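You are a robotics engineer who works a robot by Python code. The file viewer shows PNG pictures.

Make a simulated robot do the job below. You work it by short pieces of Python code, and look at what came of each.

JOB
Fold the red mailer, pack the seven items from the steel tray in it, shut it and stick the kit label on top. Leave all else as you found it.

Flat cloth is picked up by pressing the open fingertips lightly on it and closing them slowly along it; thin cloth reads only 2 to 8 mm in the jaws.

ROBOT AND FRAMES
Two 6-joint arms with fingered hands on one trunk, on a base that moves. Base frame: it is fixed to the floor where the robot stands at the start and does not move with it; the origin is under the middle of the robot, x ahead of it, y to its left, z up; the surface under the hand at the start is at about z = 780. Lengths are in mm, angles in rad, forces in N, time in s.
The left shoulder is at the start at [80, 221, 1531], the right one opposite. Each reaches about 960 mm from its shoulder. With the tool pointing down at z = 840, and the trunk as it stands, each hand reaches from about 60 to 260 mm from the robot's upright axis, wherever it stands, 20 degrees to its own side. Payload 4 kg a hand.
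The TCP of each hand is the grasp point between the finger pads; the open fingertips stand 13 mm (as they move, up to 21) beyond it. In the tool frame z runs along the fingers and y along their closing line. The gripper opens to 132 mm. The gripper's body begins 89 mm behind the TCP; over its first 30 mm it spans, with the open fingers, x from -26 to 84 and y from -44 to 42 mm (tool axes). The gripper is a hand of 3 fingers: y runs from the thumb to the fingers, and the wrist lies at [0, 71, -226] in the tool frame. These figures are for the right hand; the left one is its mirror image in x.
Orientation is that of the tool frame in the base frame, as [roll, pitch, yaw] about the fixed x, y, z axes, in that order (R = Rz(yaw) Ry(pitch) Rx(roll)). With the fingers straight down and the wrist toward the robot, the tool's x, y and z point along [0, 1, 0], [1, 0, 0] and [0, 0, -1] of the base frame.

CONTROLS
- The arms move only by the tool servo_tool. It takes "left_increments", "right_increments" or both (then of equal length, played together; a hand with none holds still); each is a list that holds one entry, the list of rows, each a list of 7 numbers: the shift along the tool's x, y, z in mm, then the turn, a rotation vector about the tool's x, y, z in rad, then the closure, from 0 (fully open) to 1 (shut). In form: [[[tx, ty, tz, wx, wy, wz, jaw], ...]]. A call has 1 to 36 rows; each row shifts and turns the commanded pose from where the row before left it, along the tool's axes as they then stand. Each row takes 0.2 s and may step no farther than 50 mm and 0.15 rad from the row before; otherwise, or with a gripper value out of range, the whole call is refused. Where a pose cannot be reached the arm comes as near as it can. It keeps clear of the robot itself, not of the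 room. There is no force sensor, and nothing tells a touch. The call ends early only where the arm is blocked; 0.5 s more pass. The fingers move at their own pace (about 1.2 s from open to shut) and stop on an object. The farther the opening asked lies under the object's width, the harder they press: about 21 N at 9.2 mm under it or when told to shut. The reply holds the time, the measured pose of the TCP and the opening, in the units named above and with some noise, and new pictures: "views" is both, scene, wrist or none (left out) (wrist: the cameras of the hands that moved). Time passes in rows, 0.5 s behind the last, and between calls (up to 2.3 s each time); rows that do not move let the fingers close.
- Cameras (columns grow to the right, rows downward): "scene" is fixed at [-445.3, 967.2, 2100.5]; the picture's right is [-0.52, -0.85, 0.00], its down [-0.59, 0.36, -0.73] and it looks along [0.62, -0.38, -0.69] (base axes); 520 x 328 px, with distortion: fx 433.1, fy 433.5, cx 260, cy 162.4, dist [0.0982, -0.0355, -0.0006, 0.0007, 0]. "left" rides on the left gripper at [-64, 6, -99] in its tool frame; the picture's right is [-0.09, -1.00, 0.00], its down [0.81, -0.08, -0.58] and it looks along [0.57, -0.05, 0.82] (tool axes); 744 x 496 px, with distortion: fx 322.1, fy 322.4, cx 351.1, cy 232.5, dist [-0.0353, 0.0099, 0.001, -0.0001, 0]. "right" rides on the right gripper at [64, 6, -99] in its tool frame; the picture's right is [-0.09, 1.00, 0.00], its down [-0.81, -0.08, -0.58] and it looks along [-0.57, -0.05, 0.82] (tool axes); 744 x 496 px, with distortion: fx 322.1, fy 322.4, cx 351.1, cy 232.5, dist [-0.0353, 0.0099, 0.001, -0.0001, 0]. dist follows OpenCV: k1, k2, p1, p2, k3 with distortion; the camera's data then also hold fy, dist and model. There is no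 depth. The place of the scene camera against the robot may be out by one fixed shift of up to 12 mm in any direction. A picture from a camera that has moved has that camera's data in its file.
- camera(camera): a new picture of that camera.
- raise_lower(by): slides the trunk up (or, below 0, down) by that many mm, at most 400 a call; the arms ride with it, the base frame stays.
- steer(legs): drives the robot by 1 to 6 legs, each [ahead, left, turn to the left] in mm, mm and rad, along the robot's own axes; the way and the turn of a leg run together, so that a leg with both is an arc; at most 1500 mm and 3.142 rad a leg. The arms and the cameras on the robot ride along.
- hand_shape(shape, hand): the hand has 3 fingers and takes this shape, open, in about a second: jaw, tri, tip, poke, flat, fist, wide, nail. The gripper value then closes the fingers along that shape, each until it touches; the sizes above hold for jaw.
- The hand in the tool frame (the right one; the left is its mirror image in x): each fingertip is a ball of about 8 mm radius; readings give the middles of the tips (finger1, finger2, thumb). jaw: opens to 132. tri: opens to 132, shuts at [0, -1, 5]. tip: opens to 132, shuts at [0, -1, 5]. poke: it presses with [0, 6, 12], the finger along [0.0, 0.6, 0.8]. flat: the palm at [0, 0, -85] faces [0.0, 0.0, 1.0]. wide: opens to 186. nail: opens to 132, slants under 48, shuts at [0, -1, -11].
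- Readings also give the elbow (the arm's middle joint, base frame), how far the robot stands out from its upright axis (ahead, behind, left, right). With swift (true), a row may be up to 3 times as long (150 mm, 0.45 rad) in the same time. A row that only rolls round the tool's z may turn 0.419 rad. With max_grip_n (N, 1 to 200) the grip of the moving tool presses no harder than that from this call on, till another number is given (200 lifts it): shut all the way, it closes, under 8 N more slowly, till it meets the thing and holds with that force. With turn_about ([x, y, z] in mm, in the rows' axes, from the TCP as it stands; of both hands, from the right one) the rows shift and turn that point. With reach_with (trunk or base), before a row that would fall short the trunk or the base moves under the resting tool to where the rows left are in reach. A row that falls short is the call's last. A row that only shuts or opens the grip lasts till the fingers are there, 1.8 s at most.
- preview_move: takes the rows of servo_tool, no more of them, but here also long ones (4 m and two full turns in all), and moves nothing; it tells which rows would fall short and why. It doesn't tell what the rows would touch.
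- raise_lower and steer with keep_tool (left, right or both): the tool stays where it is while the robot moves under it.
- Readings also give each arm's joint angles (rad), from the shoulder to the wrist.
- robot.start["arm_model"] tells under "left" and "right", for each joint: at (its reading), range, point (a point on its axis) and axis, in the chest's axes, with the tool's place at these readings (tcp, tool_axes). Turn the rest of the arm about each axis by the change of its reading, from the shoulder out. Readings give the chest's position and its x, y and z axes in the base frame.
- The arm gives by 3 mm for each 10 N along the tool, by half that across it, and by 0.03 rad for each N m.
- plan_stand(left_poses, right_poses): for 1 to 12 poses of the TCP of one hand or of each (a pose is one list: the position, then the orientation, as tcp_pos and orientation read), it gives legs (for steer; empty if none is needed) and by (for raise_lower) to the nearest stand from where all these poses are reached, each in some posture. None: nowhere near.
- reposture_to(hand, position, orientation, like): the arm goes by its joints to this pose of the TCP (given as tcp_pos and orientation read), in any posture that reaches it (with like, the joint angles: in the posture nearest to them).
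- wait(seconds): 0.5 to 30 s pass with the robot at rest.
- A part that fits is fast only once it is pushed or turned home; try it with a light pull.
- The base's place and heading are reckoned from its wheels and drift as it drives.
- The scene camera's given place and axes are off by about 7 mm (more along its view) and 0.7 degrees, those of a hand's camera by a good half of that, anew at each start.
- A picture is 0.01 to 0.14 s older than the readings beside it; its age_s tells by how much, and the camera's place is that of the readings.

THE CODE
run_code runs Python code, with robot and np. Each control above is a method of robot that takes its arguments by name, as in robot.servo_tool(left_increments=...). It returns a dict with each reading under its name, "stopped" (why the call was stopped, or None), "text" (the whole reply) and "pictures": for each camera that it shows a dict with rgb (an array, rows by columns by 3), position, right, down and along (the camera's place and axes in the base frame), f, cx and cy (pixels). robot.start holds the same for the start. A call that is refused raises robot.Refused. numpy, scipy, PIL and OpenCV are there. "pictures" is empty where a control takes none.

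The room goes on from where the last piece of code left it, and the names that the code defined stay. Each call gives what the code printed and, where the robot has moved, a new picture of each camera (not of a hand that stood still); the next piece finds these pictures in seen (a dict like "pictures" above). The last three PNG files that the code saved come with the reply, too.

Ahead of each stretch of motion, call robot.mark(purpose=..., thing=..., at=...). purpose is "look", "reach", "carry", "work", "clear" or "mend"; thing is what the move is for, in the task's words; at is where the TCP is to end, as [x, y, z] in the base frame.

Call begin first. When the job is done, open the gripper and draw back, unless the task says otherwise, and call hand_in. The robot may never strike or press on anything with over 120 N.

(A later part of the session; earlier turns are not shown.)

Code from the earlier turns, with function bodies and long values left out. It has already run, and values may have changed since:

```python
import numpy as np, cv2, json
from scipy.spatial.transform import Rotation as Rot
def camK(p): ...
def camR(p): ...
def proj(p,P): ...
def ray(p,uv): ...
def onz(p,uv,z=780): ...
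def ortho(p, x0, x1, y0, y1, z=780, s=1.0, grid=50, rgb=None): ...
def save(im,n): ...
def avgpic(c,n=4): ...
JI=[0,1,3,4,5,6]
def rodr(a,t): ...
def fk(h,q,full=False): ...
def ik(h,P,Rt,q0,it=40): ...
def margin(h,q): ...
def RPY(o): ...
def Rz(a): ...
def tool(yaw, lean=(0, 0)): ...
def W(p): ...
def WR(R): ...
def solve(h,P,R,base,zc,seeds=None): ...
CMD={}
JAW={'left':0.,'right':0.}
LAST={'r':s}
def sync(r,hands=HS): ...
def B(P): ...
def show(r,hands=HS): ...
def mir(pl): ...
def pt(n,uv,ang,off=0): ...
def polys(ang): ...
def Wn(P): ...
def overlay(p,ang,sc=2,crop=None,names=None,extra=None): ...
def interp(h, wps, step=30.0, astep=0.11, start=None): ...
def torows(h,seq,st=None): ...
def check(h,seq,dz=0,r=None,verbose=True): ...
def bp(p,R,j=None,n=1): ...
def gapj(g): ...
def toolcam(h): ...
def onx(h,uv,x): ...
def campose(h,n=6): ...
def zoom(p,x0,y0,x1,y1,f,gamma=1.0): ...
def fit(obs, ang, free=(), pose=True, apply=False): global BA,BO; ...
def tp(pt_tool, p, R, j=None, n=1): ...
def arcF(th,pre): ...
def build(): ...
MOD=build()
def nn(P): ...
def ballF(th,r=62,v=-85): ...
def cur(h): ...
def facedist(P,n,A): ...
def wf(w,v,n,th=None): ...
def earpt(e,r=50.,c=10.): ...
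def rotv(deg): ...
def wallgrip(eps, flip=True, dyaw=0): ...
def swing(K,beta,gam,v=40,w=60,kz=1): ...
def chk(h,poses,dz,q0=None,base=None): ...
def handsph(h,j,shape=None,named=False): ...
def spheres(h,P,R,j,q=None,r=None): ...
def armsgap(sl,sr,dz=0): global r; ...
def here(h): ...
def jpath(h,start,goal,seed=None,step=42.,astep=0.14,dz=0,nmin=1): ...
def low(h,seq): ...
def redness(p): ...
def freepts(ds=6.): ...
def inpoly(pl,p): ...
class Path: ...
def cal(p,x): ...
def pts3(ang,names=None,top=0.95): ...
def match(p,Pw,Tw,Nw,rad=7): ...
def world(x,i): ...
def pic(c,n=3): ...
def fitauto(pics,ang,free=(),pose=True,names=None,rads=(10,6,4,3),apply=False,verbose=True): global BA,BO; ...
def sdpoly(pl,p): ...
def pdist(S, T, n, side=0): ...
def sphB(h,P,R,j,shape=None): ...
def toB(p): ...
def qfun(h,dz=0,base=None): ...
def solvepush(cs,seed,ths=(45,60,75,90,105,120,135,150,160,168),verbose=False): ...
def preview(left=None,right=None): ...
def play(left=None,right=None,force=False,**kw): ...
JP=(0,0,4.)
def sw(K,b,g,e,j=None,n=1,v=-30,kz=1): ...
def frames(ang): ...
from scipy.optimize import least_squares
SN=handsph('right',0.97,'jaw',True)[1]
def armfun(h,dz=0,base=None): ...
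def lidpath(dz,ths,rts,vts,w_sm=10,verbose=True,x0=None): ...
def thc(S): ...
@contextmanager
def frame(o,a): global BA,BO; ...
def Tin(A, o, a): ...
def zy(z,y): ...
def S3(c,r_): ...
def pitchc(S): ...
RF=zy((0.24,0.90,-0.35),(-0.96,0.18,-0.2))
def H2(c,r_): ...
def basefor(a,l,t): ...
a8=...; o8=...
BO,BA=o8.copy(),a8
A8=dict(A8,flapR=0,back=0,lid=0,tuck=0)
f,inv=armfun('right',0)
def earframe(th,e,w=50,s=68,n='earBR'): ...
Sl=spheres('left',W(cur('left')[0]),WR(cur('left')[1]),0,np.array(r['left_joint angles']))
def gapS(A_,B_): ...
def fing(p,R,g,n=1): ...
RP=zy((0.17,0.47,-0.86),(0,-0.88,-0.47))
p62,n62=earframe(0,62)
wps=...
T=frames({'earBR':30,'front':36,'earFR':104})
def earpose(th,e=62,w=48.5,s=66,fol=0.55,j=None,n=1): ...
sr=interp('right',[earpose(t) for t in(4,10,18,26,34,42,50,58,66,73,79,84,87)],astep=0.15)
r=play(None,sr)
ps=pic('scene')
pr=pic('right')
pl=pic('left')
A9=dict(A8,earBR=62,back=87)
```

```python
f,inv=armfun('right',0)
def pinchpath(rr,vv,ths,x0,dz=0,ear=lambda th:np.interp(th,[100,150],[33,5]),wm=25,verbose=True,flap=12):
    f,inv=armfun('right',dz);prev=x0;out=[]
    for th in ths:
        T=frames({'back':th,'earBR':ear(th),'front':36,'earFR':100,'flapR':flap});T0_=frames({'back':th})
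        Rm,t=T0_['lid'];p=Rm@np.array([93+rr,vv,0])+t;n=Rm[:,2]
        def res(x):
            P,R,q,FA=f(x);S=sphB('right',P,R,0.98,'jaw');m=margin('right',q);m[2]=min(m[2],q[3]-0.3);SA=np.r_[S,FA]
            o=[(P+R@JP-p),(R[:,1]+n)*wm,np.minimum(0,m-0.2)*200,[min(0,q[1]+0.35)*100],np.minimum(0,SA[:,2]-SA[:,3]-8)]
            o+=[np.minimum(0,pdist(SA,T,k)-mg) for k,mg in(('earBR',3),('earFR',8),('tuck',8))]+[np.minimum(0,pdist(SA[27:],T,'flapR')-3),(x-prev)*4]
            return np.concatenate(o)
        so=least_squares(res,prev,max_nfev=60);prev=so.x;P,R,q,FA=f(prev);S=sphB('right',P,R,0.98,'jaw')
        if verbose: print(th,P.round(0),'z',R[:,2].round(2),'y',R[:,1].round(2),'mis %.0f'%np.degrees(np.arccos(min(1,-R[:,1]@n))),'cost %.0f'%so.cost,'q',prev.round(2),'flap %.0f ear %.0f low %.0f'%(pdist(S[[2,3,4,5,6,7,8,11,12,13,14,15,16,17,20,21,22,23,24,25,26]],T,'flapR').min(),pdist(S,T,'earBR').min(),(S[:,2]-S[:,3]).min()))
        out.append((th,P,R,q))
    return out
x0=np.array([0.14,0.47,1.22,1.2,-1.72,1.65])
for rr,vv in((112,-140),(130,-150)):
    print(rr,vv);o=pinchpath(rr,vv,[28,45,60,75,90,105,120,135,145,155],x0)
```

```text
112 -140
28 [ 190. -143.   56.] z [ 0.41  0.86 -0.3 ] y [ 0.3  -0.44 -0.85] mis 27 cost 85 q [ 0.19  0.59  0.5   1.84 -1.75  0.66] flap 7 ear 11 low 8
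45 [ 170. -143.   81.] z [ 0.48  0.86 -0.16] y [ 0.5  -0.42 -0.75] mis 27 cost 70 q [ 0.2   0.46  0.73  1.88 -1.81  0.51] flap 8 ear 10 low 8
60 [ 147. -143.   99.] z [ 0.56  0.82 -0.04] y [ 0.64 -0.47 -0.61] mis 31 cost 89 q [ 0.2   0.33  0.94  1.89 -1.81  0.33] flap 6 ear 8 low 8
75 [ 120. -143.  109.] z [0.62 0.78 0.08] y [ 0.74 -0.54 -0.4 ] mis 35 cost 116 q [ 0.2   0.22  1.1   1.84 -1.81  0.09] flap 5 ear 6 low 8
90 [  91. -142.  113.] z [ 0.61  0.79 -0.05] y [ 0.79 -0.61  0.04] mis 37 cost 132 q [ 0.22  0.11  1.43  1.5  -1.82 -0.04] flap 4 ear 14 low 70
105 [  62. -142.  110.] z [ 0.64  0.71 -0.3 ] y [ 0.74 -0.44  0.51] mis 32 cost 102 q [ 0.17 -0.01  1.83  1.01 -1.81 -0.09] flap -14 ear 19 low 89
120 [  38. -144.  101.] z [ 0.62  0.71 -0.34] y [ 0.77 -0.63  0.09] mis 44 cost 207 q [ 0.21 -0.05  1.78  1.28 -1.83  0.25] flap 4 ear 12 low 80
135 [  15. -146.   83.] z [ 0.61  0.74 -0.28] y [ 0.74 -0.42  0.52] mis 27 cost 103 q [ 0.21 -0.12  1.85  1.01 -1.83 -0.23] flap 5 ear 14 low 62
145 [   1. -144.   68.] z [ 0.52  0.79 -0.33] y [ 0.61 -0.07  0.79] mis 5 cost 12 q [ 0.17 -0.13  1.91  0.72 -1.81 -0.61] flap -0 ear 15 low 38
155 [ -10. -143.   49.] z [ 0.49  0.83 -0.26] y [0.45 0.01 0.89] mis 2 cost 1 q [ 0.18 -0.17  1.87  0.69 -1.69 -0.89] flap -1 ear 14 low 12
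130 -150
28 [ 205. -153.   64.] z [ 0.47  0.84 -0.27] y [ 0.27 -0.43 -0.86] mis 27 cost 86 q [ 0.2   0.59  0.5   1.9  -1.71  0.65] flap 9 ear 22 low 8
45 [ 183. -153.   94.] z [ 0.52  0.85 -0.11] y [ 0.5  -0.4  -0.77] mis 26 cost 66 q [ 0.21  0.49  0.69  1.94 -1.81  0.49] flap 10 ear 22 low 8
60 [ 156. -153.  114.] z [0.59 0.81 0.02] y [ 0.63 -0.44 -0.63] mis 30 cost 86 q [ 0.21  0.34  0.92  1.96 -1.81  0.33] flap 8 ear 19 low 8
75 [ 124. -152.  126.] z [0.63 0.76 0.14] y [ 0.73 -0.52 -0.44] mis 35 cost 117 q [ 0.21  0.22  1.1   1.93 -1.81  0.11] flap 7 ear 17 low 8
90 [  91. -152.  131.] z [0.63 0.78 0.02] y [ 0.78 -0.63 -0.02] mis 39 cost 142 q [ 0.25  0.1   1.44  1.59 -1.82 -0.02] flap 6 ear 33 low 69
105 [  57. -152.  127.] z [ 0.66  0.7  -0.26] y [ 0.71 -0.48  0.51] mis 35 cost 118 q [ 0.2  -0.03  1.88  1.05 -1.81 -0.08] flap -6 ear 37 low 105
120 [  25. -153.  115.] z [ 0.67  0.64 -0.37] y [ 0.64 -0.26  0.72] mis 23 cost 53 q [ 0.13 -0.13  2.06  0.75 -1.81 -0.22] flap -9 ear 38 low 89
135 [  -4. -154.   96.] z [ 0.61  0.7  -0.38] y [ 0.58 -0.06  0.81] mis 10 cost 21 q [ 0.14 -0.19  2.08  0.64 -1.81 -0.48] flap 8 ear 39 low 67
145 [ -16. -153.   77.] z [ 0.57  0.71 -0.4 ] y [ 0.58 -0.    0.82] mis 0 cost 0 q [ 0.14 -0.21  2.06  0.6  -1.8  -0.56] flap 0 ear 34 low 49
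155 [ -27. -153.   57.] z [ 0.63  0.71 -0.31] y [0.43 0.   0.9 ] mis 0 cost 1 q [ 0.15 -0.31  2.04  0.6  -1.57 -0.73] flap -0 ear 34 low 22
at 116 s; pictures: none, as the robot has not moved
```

```python
CMD['left']=(CMD['left'][0]+Rz(BA)@np.array([1.9,2.7,-8.8]),CMD['left'][1])
def lidpath2(ths,rts,vts,x0,dz=0,w_sm=14,verbose=True):
    f,inv=armfun('right',dz);prev=x0;out=[]
    for th,rt,vt in list(zip(ths,rts,vts))[::-1]:
        A={'back':th,'front':36,'earFR':100,'earBR':np.interp(th,[100,150],[20,0]),'lid':min(0,(150-th)*1.2)};T=frames(A)
        def res(x):
            P,R,q,FA=f(x);S=sphB('right',P,R,0.97,'jaw');Rb,tb=T['back'];l=(P+R@[0,0,5.]-tb)@Rb
            m=margin('right',q);m[2]=min(m[2],q[3]-0.35);SA=np.r_[S,FA]
            dl=np.min([pdist(S,T,k,-1) for k in('lid','flapR','back')],0)
            lt=(S[[0,9,18],:3]-tb)@Rb;gap=(-lt[:,2]-9.5).min()
            o=[[dl.min()*2,gap*(0.5 if th>70 else 0.08),(l[0]-93-rt)*0.3,(l[1]-vt)*0.5]]
            o+=[np.minimum(0,pdist(SA,T,n,-1)-mg) for n,mg in(('earBR',3),('tuck',5))]
            o+=[np.minimum(0,pdist(FA,T,'flapR',0)-15),np.minimum(0,pdist(SA,T,'earFR',0)-8),np.minimum(0,S[:,2]-S[:,3]-12),np.minimum(0,m-0.25)*100,[min(0,q[1]+0.4)*100],(x-prev)*w_sm]
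            return np.concatenate(o)
        so=least_squares(res,prev,max_nfev=60);prev=so.x;P,R,q,FA=f(prev);S=sphB('right',P,R,0.97,'jaw')
        dl=np.min([pdist(S,T,k,-1) for k in('lid','flapR','back')],0);Rb,tb=T['back'];l=(P+R@[0,0,5.]-tb)@Rb
        out.append((th,P,R,q,(th,P.round(0),'z',R[:,2].round(2),'y',R[:,1].round(2),'r %.0f n %.0f'%(l[0]-93,l[2]),SN[dl.argmin()],'cost %.0f'%so.cost,'q',prev.round(2))))
    out=out[::-1]
    if verbose:
        for o in out: print(*o[4])
    return out
f,inv=armfun('right',0)
x0=inv(np.array([35,-100,48.]),zy((-0.35,0.65,-0.67),(-0.75,-0.6,-0.2)),[0.2,0.3,0,1.1,1.4,-1.7,2.3])[0][JI]
OP=lidpath2([48,60,72,85,98,112,126,140,151,160],[150,140,125,108,92,80,74,70,68,68],[-140,-118,-108,-102,-100,-98,-96,-95,-95,-95],x0)
f,inv=armfun('left',0)
for yw in(195,205,215):
    q,e=inv(np.array([0,266,5.]),tool(yw,(0,-5)),r['left_joint angles']);print(yw,'e %.3f'%e,q.round(2))
```

```text
48 [ 253. -151.   64.] z [-0.16  0.54 -0.83] y [-0.79 -0.57 -0.23] r 150 n -79 body cost 30 q [ 0.08  0.83  0.6   1.07 -1.15  2.28]
60 [ 211. -120.   99.] z [-0.31  0.44 -0.84] y [-0.6  -0.78 -0.19] r 139 n -54 body cost 10 q [ 0.02  0.82  0.75  1.01 -1.42  2.31]
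72 [ 165. -110.  114.] z [-0.41  0.37 -0.84] y [-0.43 -0.88 -0.18] r 125 n -33 f220 cost 23 q [-0.02  0.76  0.9   1.02 -1.62  2.31]
85 [ 134. -104.  111.] z [-0.39  0.43 -0.81] y [-0.56 -0.81 -0.16] r 109 n -29 f220 cost 10 q [-0.01  0.6   1.16  1.02 -1.58  2.51]
98 [ 109. -103.  100.] z [-0.33  0.53 -0.78] y [-0.65 -0.73 -0.21] r 93 n -27 f220 cost 6 q [ 0.01  0.45  1.34  1.06 -1.5   2.59]
112 [  87. -101.   88.] z [-0.27  0.62 -0.73] y [-0.73 -0.63 -0.26] r 80 n -24 f210 cost 1 q [ 0.04  0.33  1.45  1.11 -1.41  2.63]
126 [ 66. -99.  76.] z [-0.29  0.66 -0.7 ] y [-0.75 -0.6  -0.26] r 74 n -19 f210 cost 0 q [ 0.04  0.27  1.48  1.14 -1.4   2.65]
140 [ 53. -98.  64.] z [-0.31  0.66 -0.69] y [-0.76 -0.61 -0.24] r 70 n -19 f100 cost 0 q [ 0.04  0.25  1.47  1.15 -1.4   2.65]
151 [ 45. -98.  55.] z [-0.33  0.65 -0.68] y [-0.76 -0.61 -0.22] r 68 n -20 f100 cost 0 q [ 0.04  0.23  1.46  1.14 -1.4   2.65]
160 [ 38. -98.  47.] z [-0.35  0.65 -0.68] y [-0.76 -0.61 -0.2 ] r 68 n -20 f100 cost 0 q [ 0.04  0.22  1.46  1.14 -1.41  2.65]
195 e 0.156 [ 0.28 -0.04  0.    1.91  0.09 -1.21 -3.  ]
205 e 0.000 [ 0.24 -0.04  0.    1.91 -0.05 -1.22 -2.94]
215 e 0.000 [ 0.21 -0.03  0.    1.91 -0.18 -1.26 -2.74]
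at 116 s; pictures: none, as the robot has not moved
```

```python
wps=[earpose(t,e) for t,e in((78,61),(67,59),(56,56),(46,52),(38,47),(33,43))]
P1,R1=toB(wps[-1])[:2]
wps+=[bp(P1+[0,-3,-2],R1,gapj(30),2),bp(P1+[-6,-38,22],R1,gapj(34),2),bp((175,-262,100),Rot.from_matrix(R1).as_matrix()@Rot.from_rotvec(0.5*Rot.from_matrix(R1.T@RF).as_rotvec()).as_matrix(),gapj(12)),bp((238,-242,62),RF,0.97)]
sr=interp('right',wps,astep=0.14)
RV2=tool(212,(0,-5))
Pl,Rl=cur('left');print(Pl)
sl=here('left')*9+interp('left',[bp((0,5,30),Rl,0,2),bp((0,255,34),RV2,0),bp((0,266,18),RV2,0),bp((0,266,4),RV2,0,2)],step=36)
T=frames({'back':28,'earBR':36,'front':36,'earFR':100})
print(len(sr),len(sl),[round(min(pdist(sphB('right',*toB(p)),T,k).min() for k in('earBR','flapR','earFR'))) for p in sr],armsgap(sl,sr).round(0))
robot.mark(purpose='reach',thing='lid of the red mailer',at=sr[-1][0].tolist())
r=play(sl,sr)
ps=pic('scene');pr=pic('right');pl=pic('left')
with frame(BO,BA):
    A9=fitauto([ps,pr,pl],dict(A8,earBR=33,back=33,lid=-3,earFR=100),free=('back','lid','flapR','earBR','front'),apply=True,rads=(14,8,5,3));o9,a9=BO.copy(),BA
    save(overlay(ps,A9,3),'s.png');save(overlay(pr,A9,2),'r.png');save(overlay(pl,A9,2),'l.png')
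```

```text
[-3.189  1.721 -3.8  ]
28 21 [23, 15, 11, 8, 3, -1, -10, -8, -4, 5, 7, 17, 20, 17, 20, 28, 31, 36, 43, 51, 52, 50, 43, 37, 32, 30, 25, 20] [109. 110. 113. 117. 123. 129. 144. 155. 156. 160. 176. 221. 263. 306. 350. 383. 392. 398. 403. 407. 407. 407. 407. 406. 406. 405. 405. 405.]
left rows 21 min margin 0.20 at 18 end 0.21 q [ 0.22 -0.03  0.    1.91 -0.14 -1.24 -2.8 ]
right rows 28 min margin 0.10 at 11 end 0.39 q [ 0.31  0.49  0.    0.88  1.54 -0.9   2.62]
t 122.8 stopped None chest [72.2, 262.4, 1320.6] base [69.0, 266.4, 0.303]
left box [  2.1 263.   12.5] err [ 2.1 -3.   8.5] rerr [ 0.032 -0.014 -0.009] gap 131.3 marg [1.66 1.09 0.61 2.7  0.77 0.2 ]
   tips tool [[-12.1, 74.8, 5.0], [11.9, 74.3, 5.2], [-0.2, -74.8, 3.8]] box [[-67.9, 234.0, 7.8], [-55.0, 213.8, 9.1], [65.9, 301.9, 7.7]]
right box [ 238.2 -242.    61.6] err [ 0.2  0.  -0.4] rerr [ 0.    -0.004  0.003] gap 3.9 marg [1.56 1.62 0.89 1.33 1.1  0.37]
   tips tool [[11.8, 9.8, 6.5], [-12.1, 10.3, 5.2], [-0.2, -11.2, 3.3]] box [[231.8, -239.0, 46.5], [228.0, -230.8, 68.7], [249.8, -240.9, 62.9]]
fit BO [518.3 454.5 780. ] BA 0.2804 {'back': 25.5, 'lid': -2.0, 'flapR': 0.8, 'earBR': 29.6, 'front': 32.2} n [245, 107, 42] med 0.28
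at 123 s; pictures: scene, right, left, s.png, r.png, l.png
```

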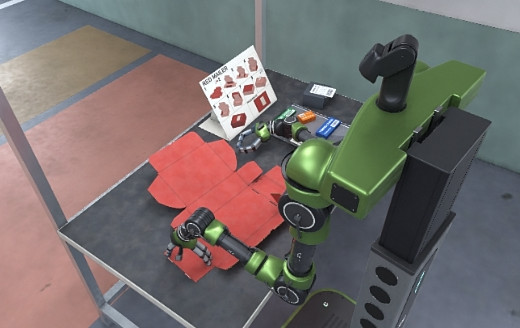

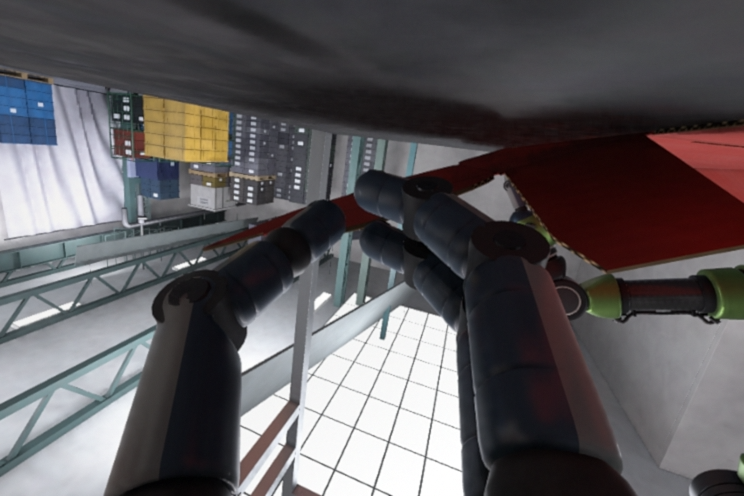

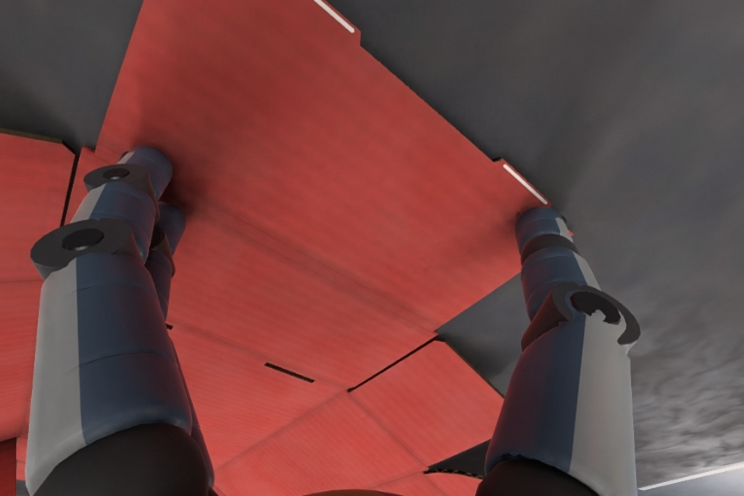

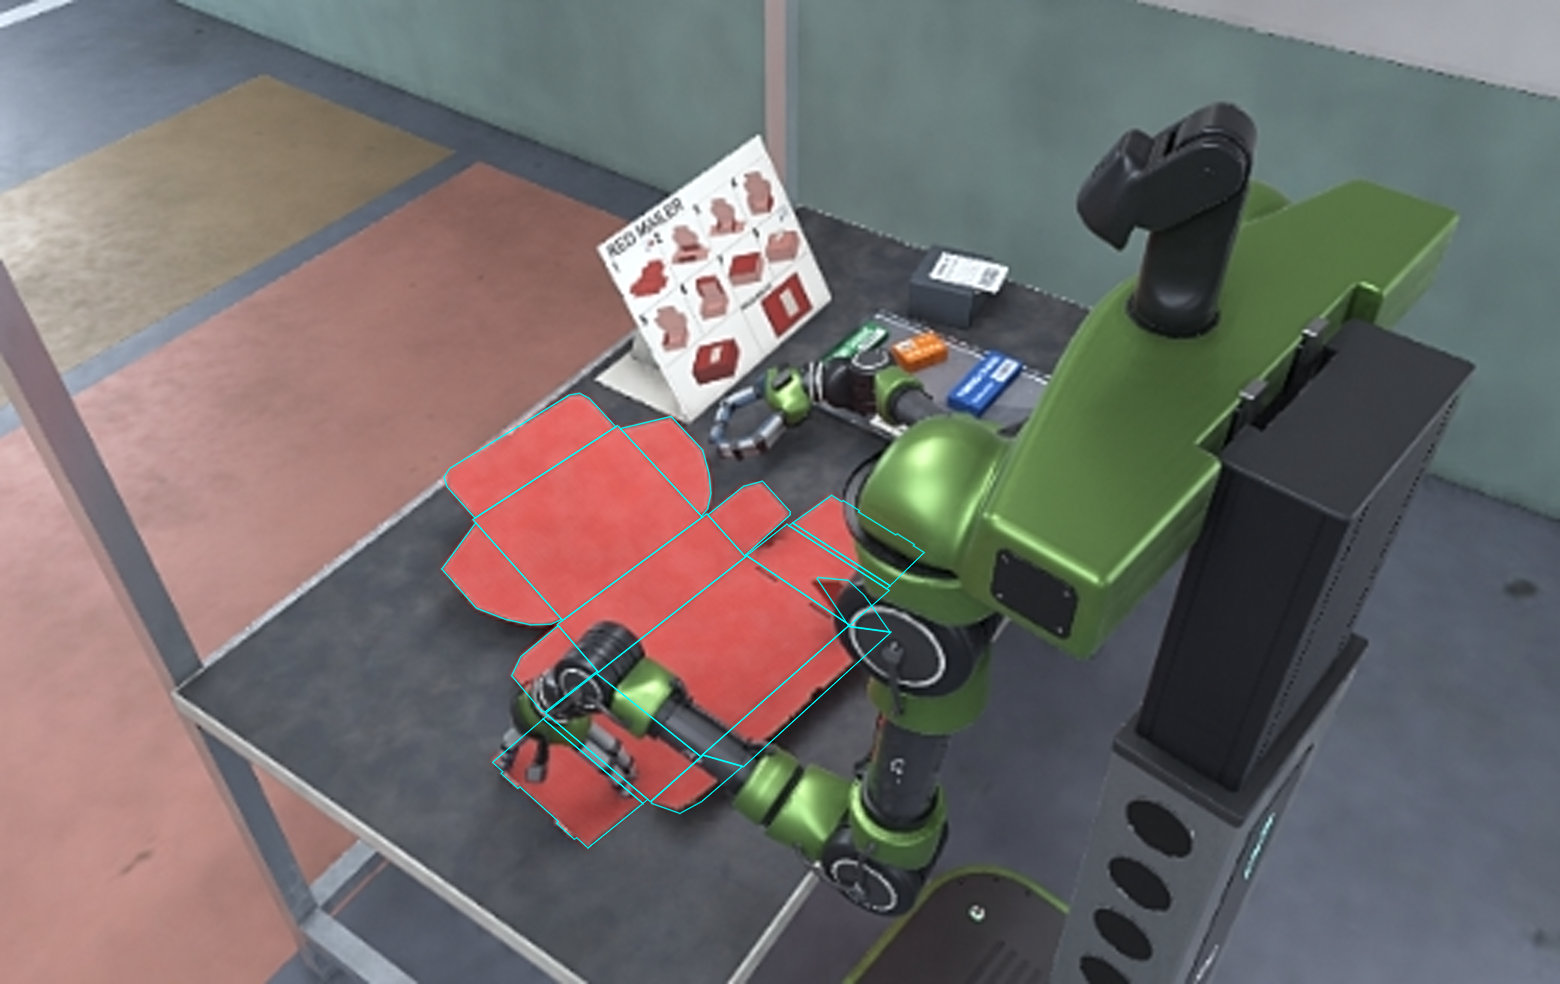

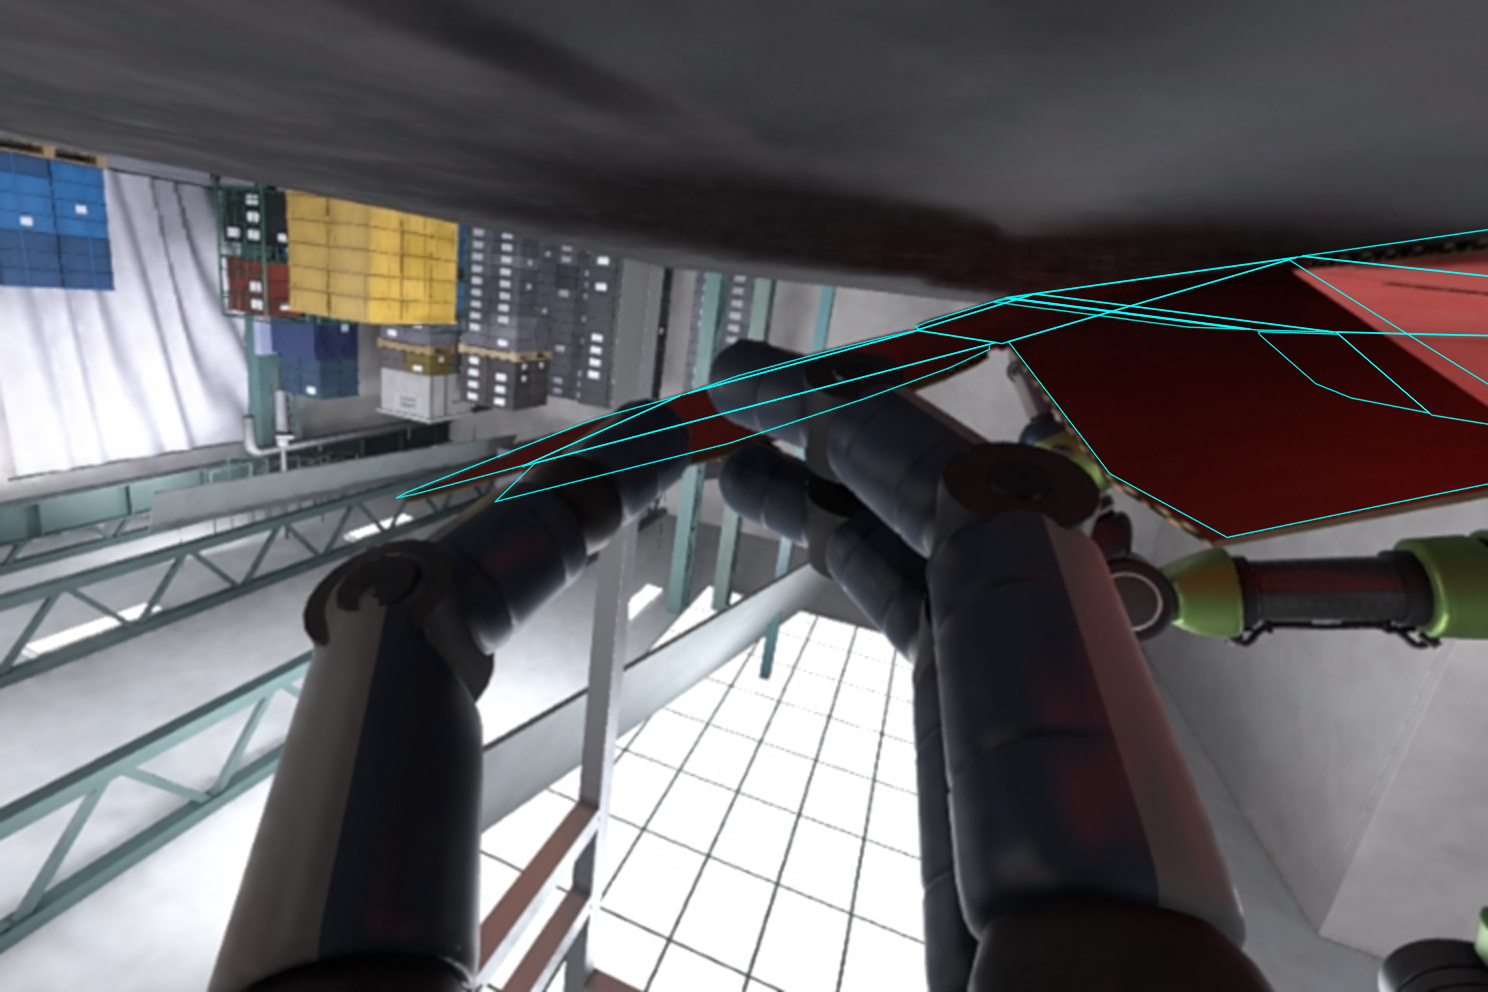

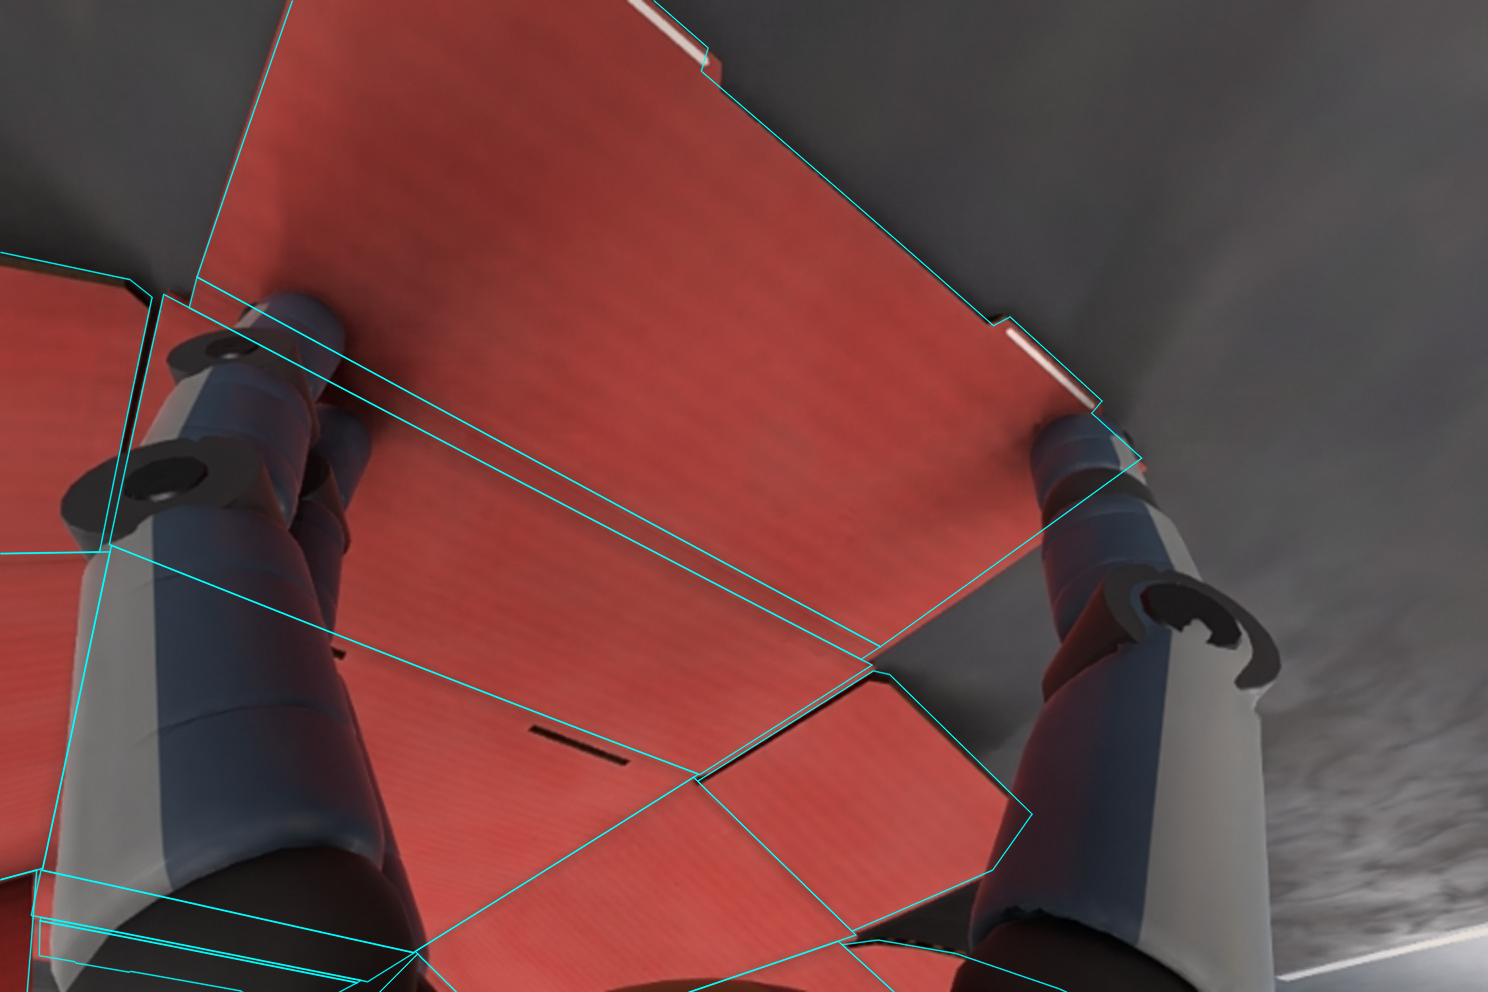

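```python
BO,BA=o9.copy(),a9
def slerp(R0,R1,t): return R0@Rot.from_rotvec(t*Rot.from_matrix(R0.T@R1).as_rotvec()).as_matrix()
RG=zy((-0.33,0.63,-0.70),(-0.74,-0.63,-0.22))
wps=[bp((260,-222,53),RF),bp((262,-192,53),RF),bp((260,-165,58),RF),bp((250,-140,70),slerp(RF,RG,0.1)),bp((232,-122,88),slerp(RF,RG,0.28)),bp((208,-112,103),slerp(RF,RG,0.46)),bp((182,-107,111),slerp(RF,RG,0.64)),bp((157,-104,112),slerp(RF,RG,0.82)),bp((135,-102,107),RG),
 bp((118,-101,100),RG),bp((102,-100,93),RG),bp((87,-100,86),RG),bp((75,-99,80),RG),bp((65,-98,74),RG),bp((57,-98,67),RG),bp((50,-98,60),RG),bp((44,-98,53),RG),bp((38,-98,46),RG)]
sr=interp('right',wps,step=35,astep=0.15)
def thc2(S):
    best=(-99,None)
    for i,s in enumerate(S):
        rr=np.hypot(s[0]-93,s[2]-1);p=np.array([[93+rr,s[1]]])
        for n in('lid','flapR','back','tuck'):
            d=max(0,sdpoly(MOD[n][3],p)[0])
            if d<s[3]:
                t=np.degrees(np.arctan2(s[2]-1,s[0]-93)+np.arcsin(min(1,(np.sqrt(s[3]**2-d*d)+1)/rr)))
                if t>best[0]:best=(float(round(t,1)),SN[i],n,round(rr),round(s[1]))
    return best
r=LAST['r'];ck=chk('right',sr,0)
for p,c,lo in zip(sr,ck,low('right',sr)):
    S=sphB('right',*toB(p));print(B(p[0]).round(0),thc2(S),thc2(S[:1])[0],'m %.2f low %.0f'%(c[0],lo))
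print(preview(None,sr))
```

```text
[ 260. -222.   53.] (22.1, 'f200', 'flapR', 168, -210) -99 m 0.42 low 10
[ 262. -192.   53.] (29.9, 'f211', 'flapR', 150, -202) 16.1 m 0.45 low 10
[ 260. -165.   58.] (38.4, 'f221', 'flapR', 143, -205) 18.0 m 0.42 low 15
[ 250. -140.   70.] (48.0, 'f223', 'flapR', 156, -210) 23.1 m 0.35 low 32
[ 241. -131.   79.] (52.9, 'f223', 'flapR', 160, -202) 27.4 m 0.32 low 46
[ 232. -122.   88.] (56.4, 'f223', 'flapR', 166, -194) 32.0 m 0.30 low 59
[ 220. -117.   96.] (60.4, 'f223', 'flapR', 169, -190) 37.0 m 0.28 low 72
[ 208. -112.  103.] (64.4, 'body', 'flapR', 188, -211) 42.3 m 0.27 low 79
[ 195. -109.  107.] (68.3, 'f220', 'flapR', 144, -149) 47.3 m 0.27 low 83
[ 182. -107.  111.] (72.9, 'f220', 'flapR', 145, -148) 52.7 m 0.27 low 87
[ 170. -106.  112.] (76.9, 'f220', 'flapR', 143, -148) 57.4 m 0.29 low 88
[ 157. -104.  112.] (80.9, 'f220', 'flapR', 141, -147) 62.7 m 0.30 low 89
[ 146. -103.  110.] (84.2, 'f220', 'flapR', 138, -147) 67.1 m 0.33 low 86
[ 135. -102.  107.] (87.6, 'f220', 'flapR', 136, -147) 72.1 m 0.36 low 84
[ 118. -101.  100.] (95.2, 'f220', 'flapR', 127, -146) 81.2 m 0.35 low 77
[ 102. -100.   93.] (103.0, 'f220', 'flapR', 121, -145) 92.1 m 0.34 low 70
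[  87. -100.   86.] (111.7, 'f210', 'lid', 100, -117) 104.5 m 0.34 low 63
[ 75. -99.  80.] (119.5, 'f210', 'lid', 98, -116) 115.6 m 0.34 low 57
[ 65. -98.  74.] (127.0, 'f200', 'lid', 87, -95) 125.7 m 0.34 low 51
[ 57. -98.  67.] (135.2, 'f100', 'back', 64, -106) 135.2 m 0.35 low 44
[ 50. -98.  60.] (144.1, 'f100', 'back', 64, -106) 144.1 m 0.36 low 37
[ 44. -98.  53.] (152.5, 'f100', 'back', 64, -106) 152.5 m 0.38 low 30
[ 38. -98.  46.] (160.4, 'f100', 'back', 65, -106) 160.4 m 0.39 low 23
(True, 'every row is in reach\nright fingertips at the last pose, as now bent (base frame): [[582.0, 361.0, 810.0], [566.0, 367.0, 827.0], [586.0, 380.0, 824.0]]')
at 123 s; pictures: scene
```

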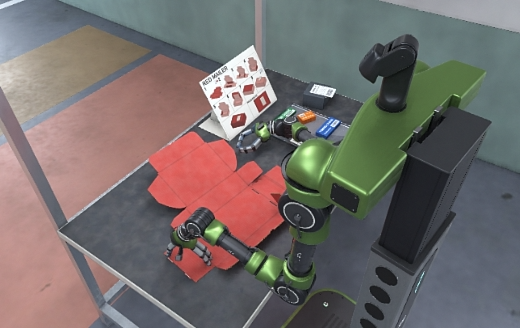

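```python
def armS(h,pose=None,q=None):
    r=LAST['r'];P,R=CMD[h] if pose is None else pose[:2];j=JAW[h] if pose is None else pose[2]
    S=spheres(h,P,R,j,np.array(r[h+'_joint angles']) if q is None else q,r);S[:,:3]=[B(p) for p in S[:,:3]];return S
Sl=armS('left')
print([(th,[round(pdist(Sl,frames({'back':th,'lid':ld}),k).min()) for k in('tuck','flapL','earBL')]) for th,ld in((120,0),(135,0),(150,0),(160,-10),(160,0))])
SRall=sr
robot.mark(purpose='work',thing='back wall of the red mailer',at=sr[-1][0].tolist())
r=play(None,sr[:20])
ps=pic('scene');pr=pic('right');pl=pic('left')
A10=dict(A9,back=135,lid=0,earBR=10)
save(overlay(ps,A10,3),'s.png');save(overlay(pl,A10,2),'l.png')
```

```text
[(120, [69, 14, 62]), (135, [48, 28, 60]), (150, [50, 27, 62]), (160, [52, 23, 60]), (160, [69, 22, 60])]
right rows 20 min margin 0.27 at 7 end 0.35 q [ 0.04  0.27  0.    1.46  1.12 -1.43  2.65]
t 127.6 stopped None chest [72.3, 263.4, 1321.1] base [68.9, 266.4, 0.303]
right box [ 57.7 -99.9  66.4] err [ 0.7 -1.9 -0.6] rerr [-0.002 -0.     0.004] gap 4.4 marg [1.83 1.41 1.09 1.74 0.57 0.35]
   tips tool [[11.8, 9.8, 6.5], [-11.3, 13.2, 5.9], [-0.2, -11.2, 3.3]] box [[55.2, -107.3, 51.7], [39.4, -99.5, 67.0], [64.8, -90.6, 66.7]]
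at 128 s; pictures: scene, right, s.png, l.png
```

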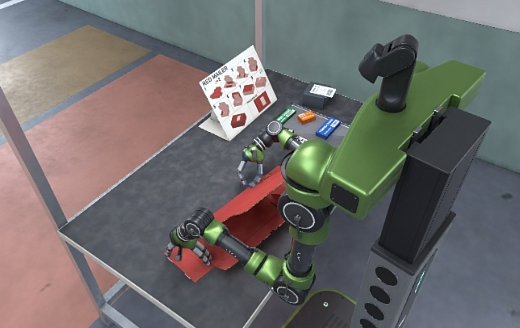

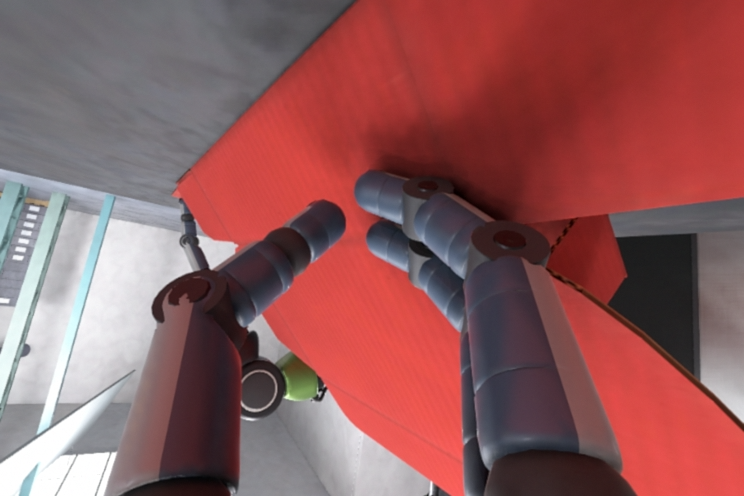

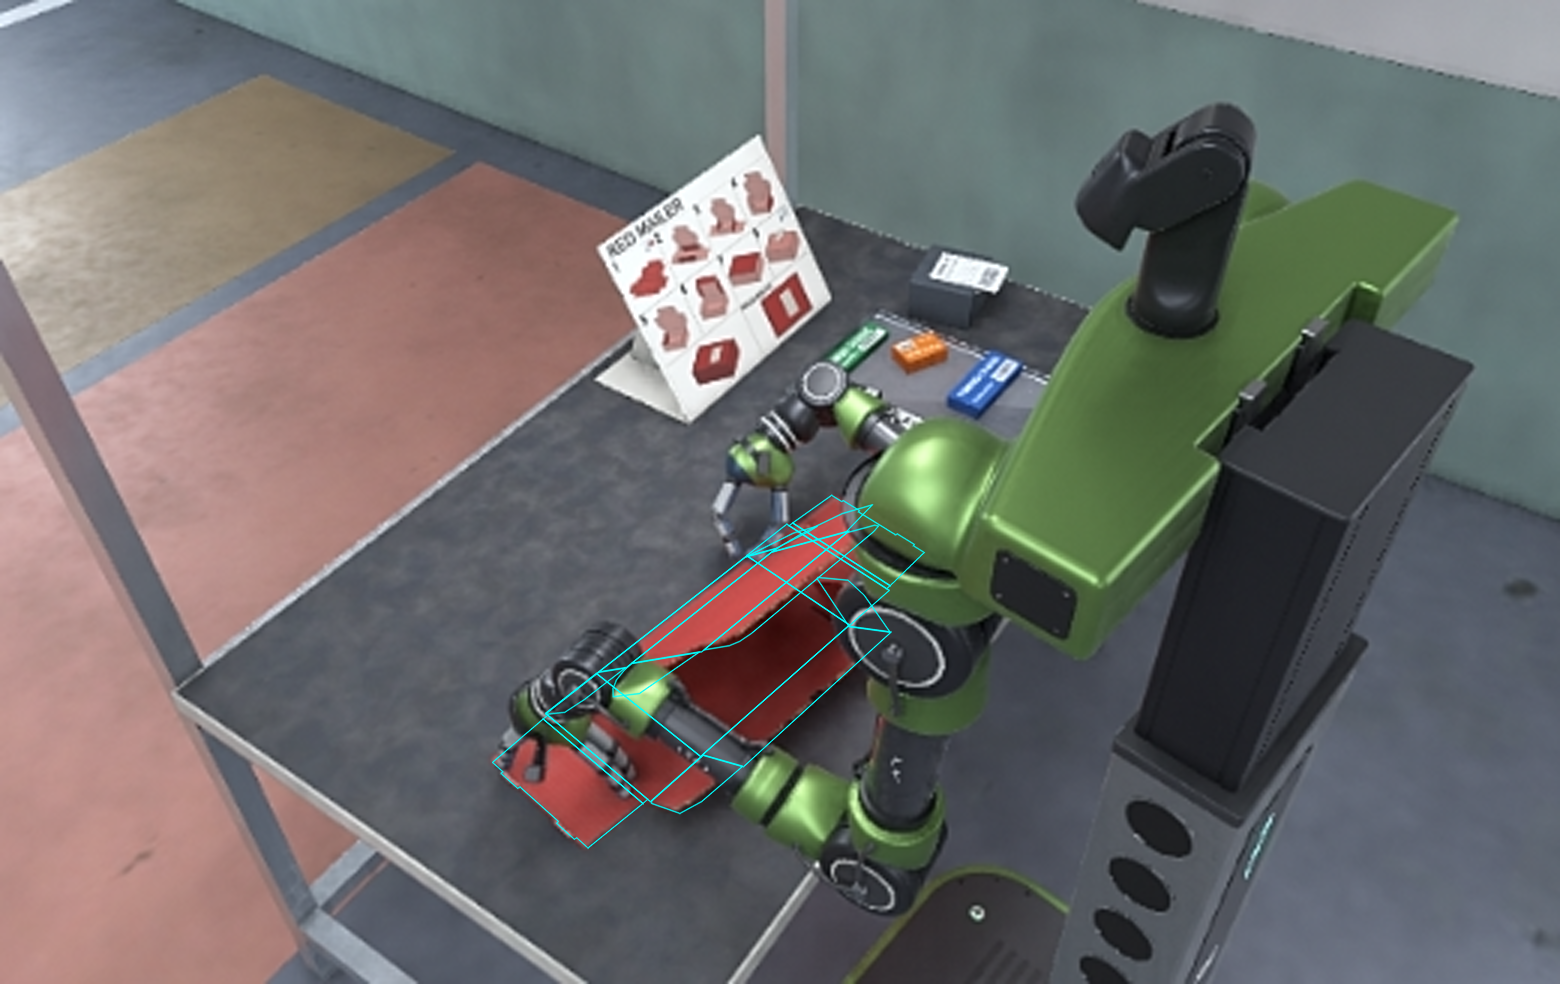

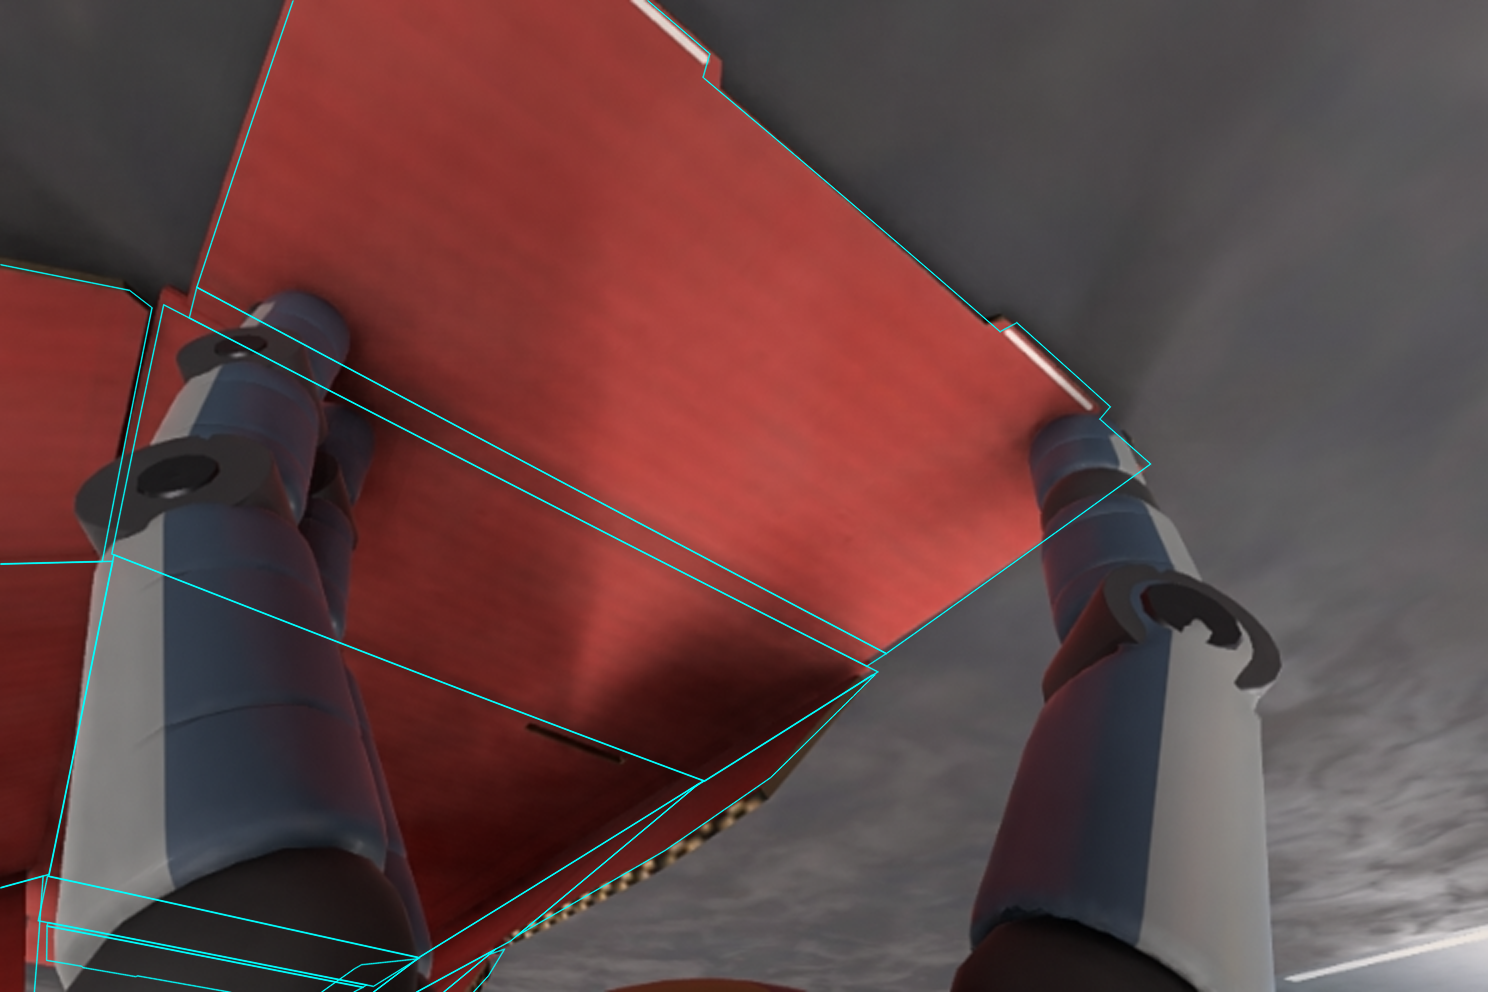

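```python
sr=SRall[20:]+interp('right',[bp((36,-98,43),RG)],start=SRall[-1])
robot.mark(purpose='work',thing='back wall of the red mailer',at=sr[-1][0].tolist())
r=play(None,sr)
ps=pic('scene');pr=pic('right');pl=pic('left')
with frame(BO,BA):
    A10=fitauto([ps,pr,pl],dict(A9,back=162,lid=-8,earBR=0,front=25),free=('back','lid','front','earFR'),apply=True,rads=(14,8,5,3))
    save(overlay(ps,A10,3),'s.png');save(overlay(pr,A10,2),'r.png')
```

```text
right rows 4 min margin 0.36 at 0 end 0.40 q [ 0.04  0.21  0.    1.48  1.13 -1.41  2.6 ]
t 129.0 stopped None chest [72.2, 261.9, 1320.9] base [69.1, 266.4, 0.303]
right box [  41.8 -102.6   51.7] err [ 5.8 -4.6  8.7] rerr [-0.01  -0.012  0.01 ] gap 3.5 marg [1.83 1.37 1.06 1.75 0.57 0.38]
   tips tool [[12.3, 1.9, 1.2], [-12.2, 6.5, 3.8], [-0.2, -11.2, 3.3]] box [[47.3, -108.6, 42.2], [28.6, -98.9, 55.7], [48.8, -93.3, 51.9]]
fit BO [514.3 455.7 780. ] BA 0.2710 {'back': 204.5, 'lid': -60.8, 'front': 38.4, 'earFR': 100.0} n [126, 13, 37] med 0.2
at 132 s; pictures: scene, right, s.png, r.png
```

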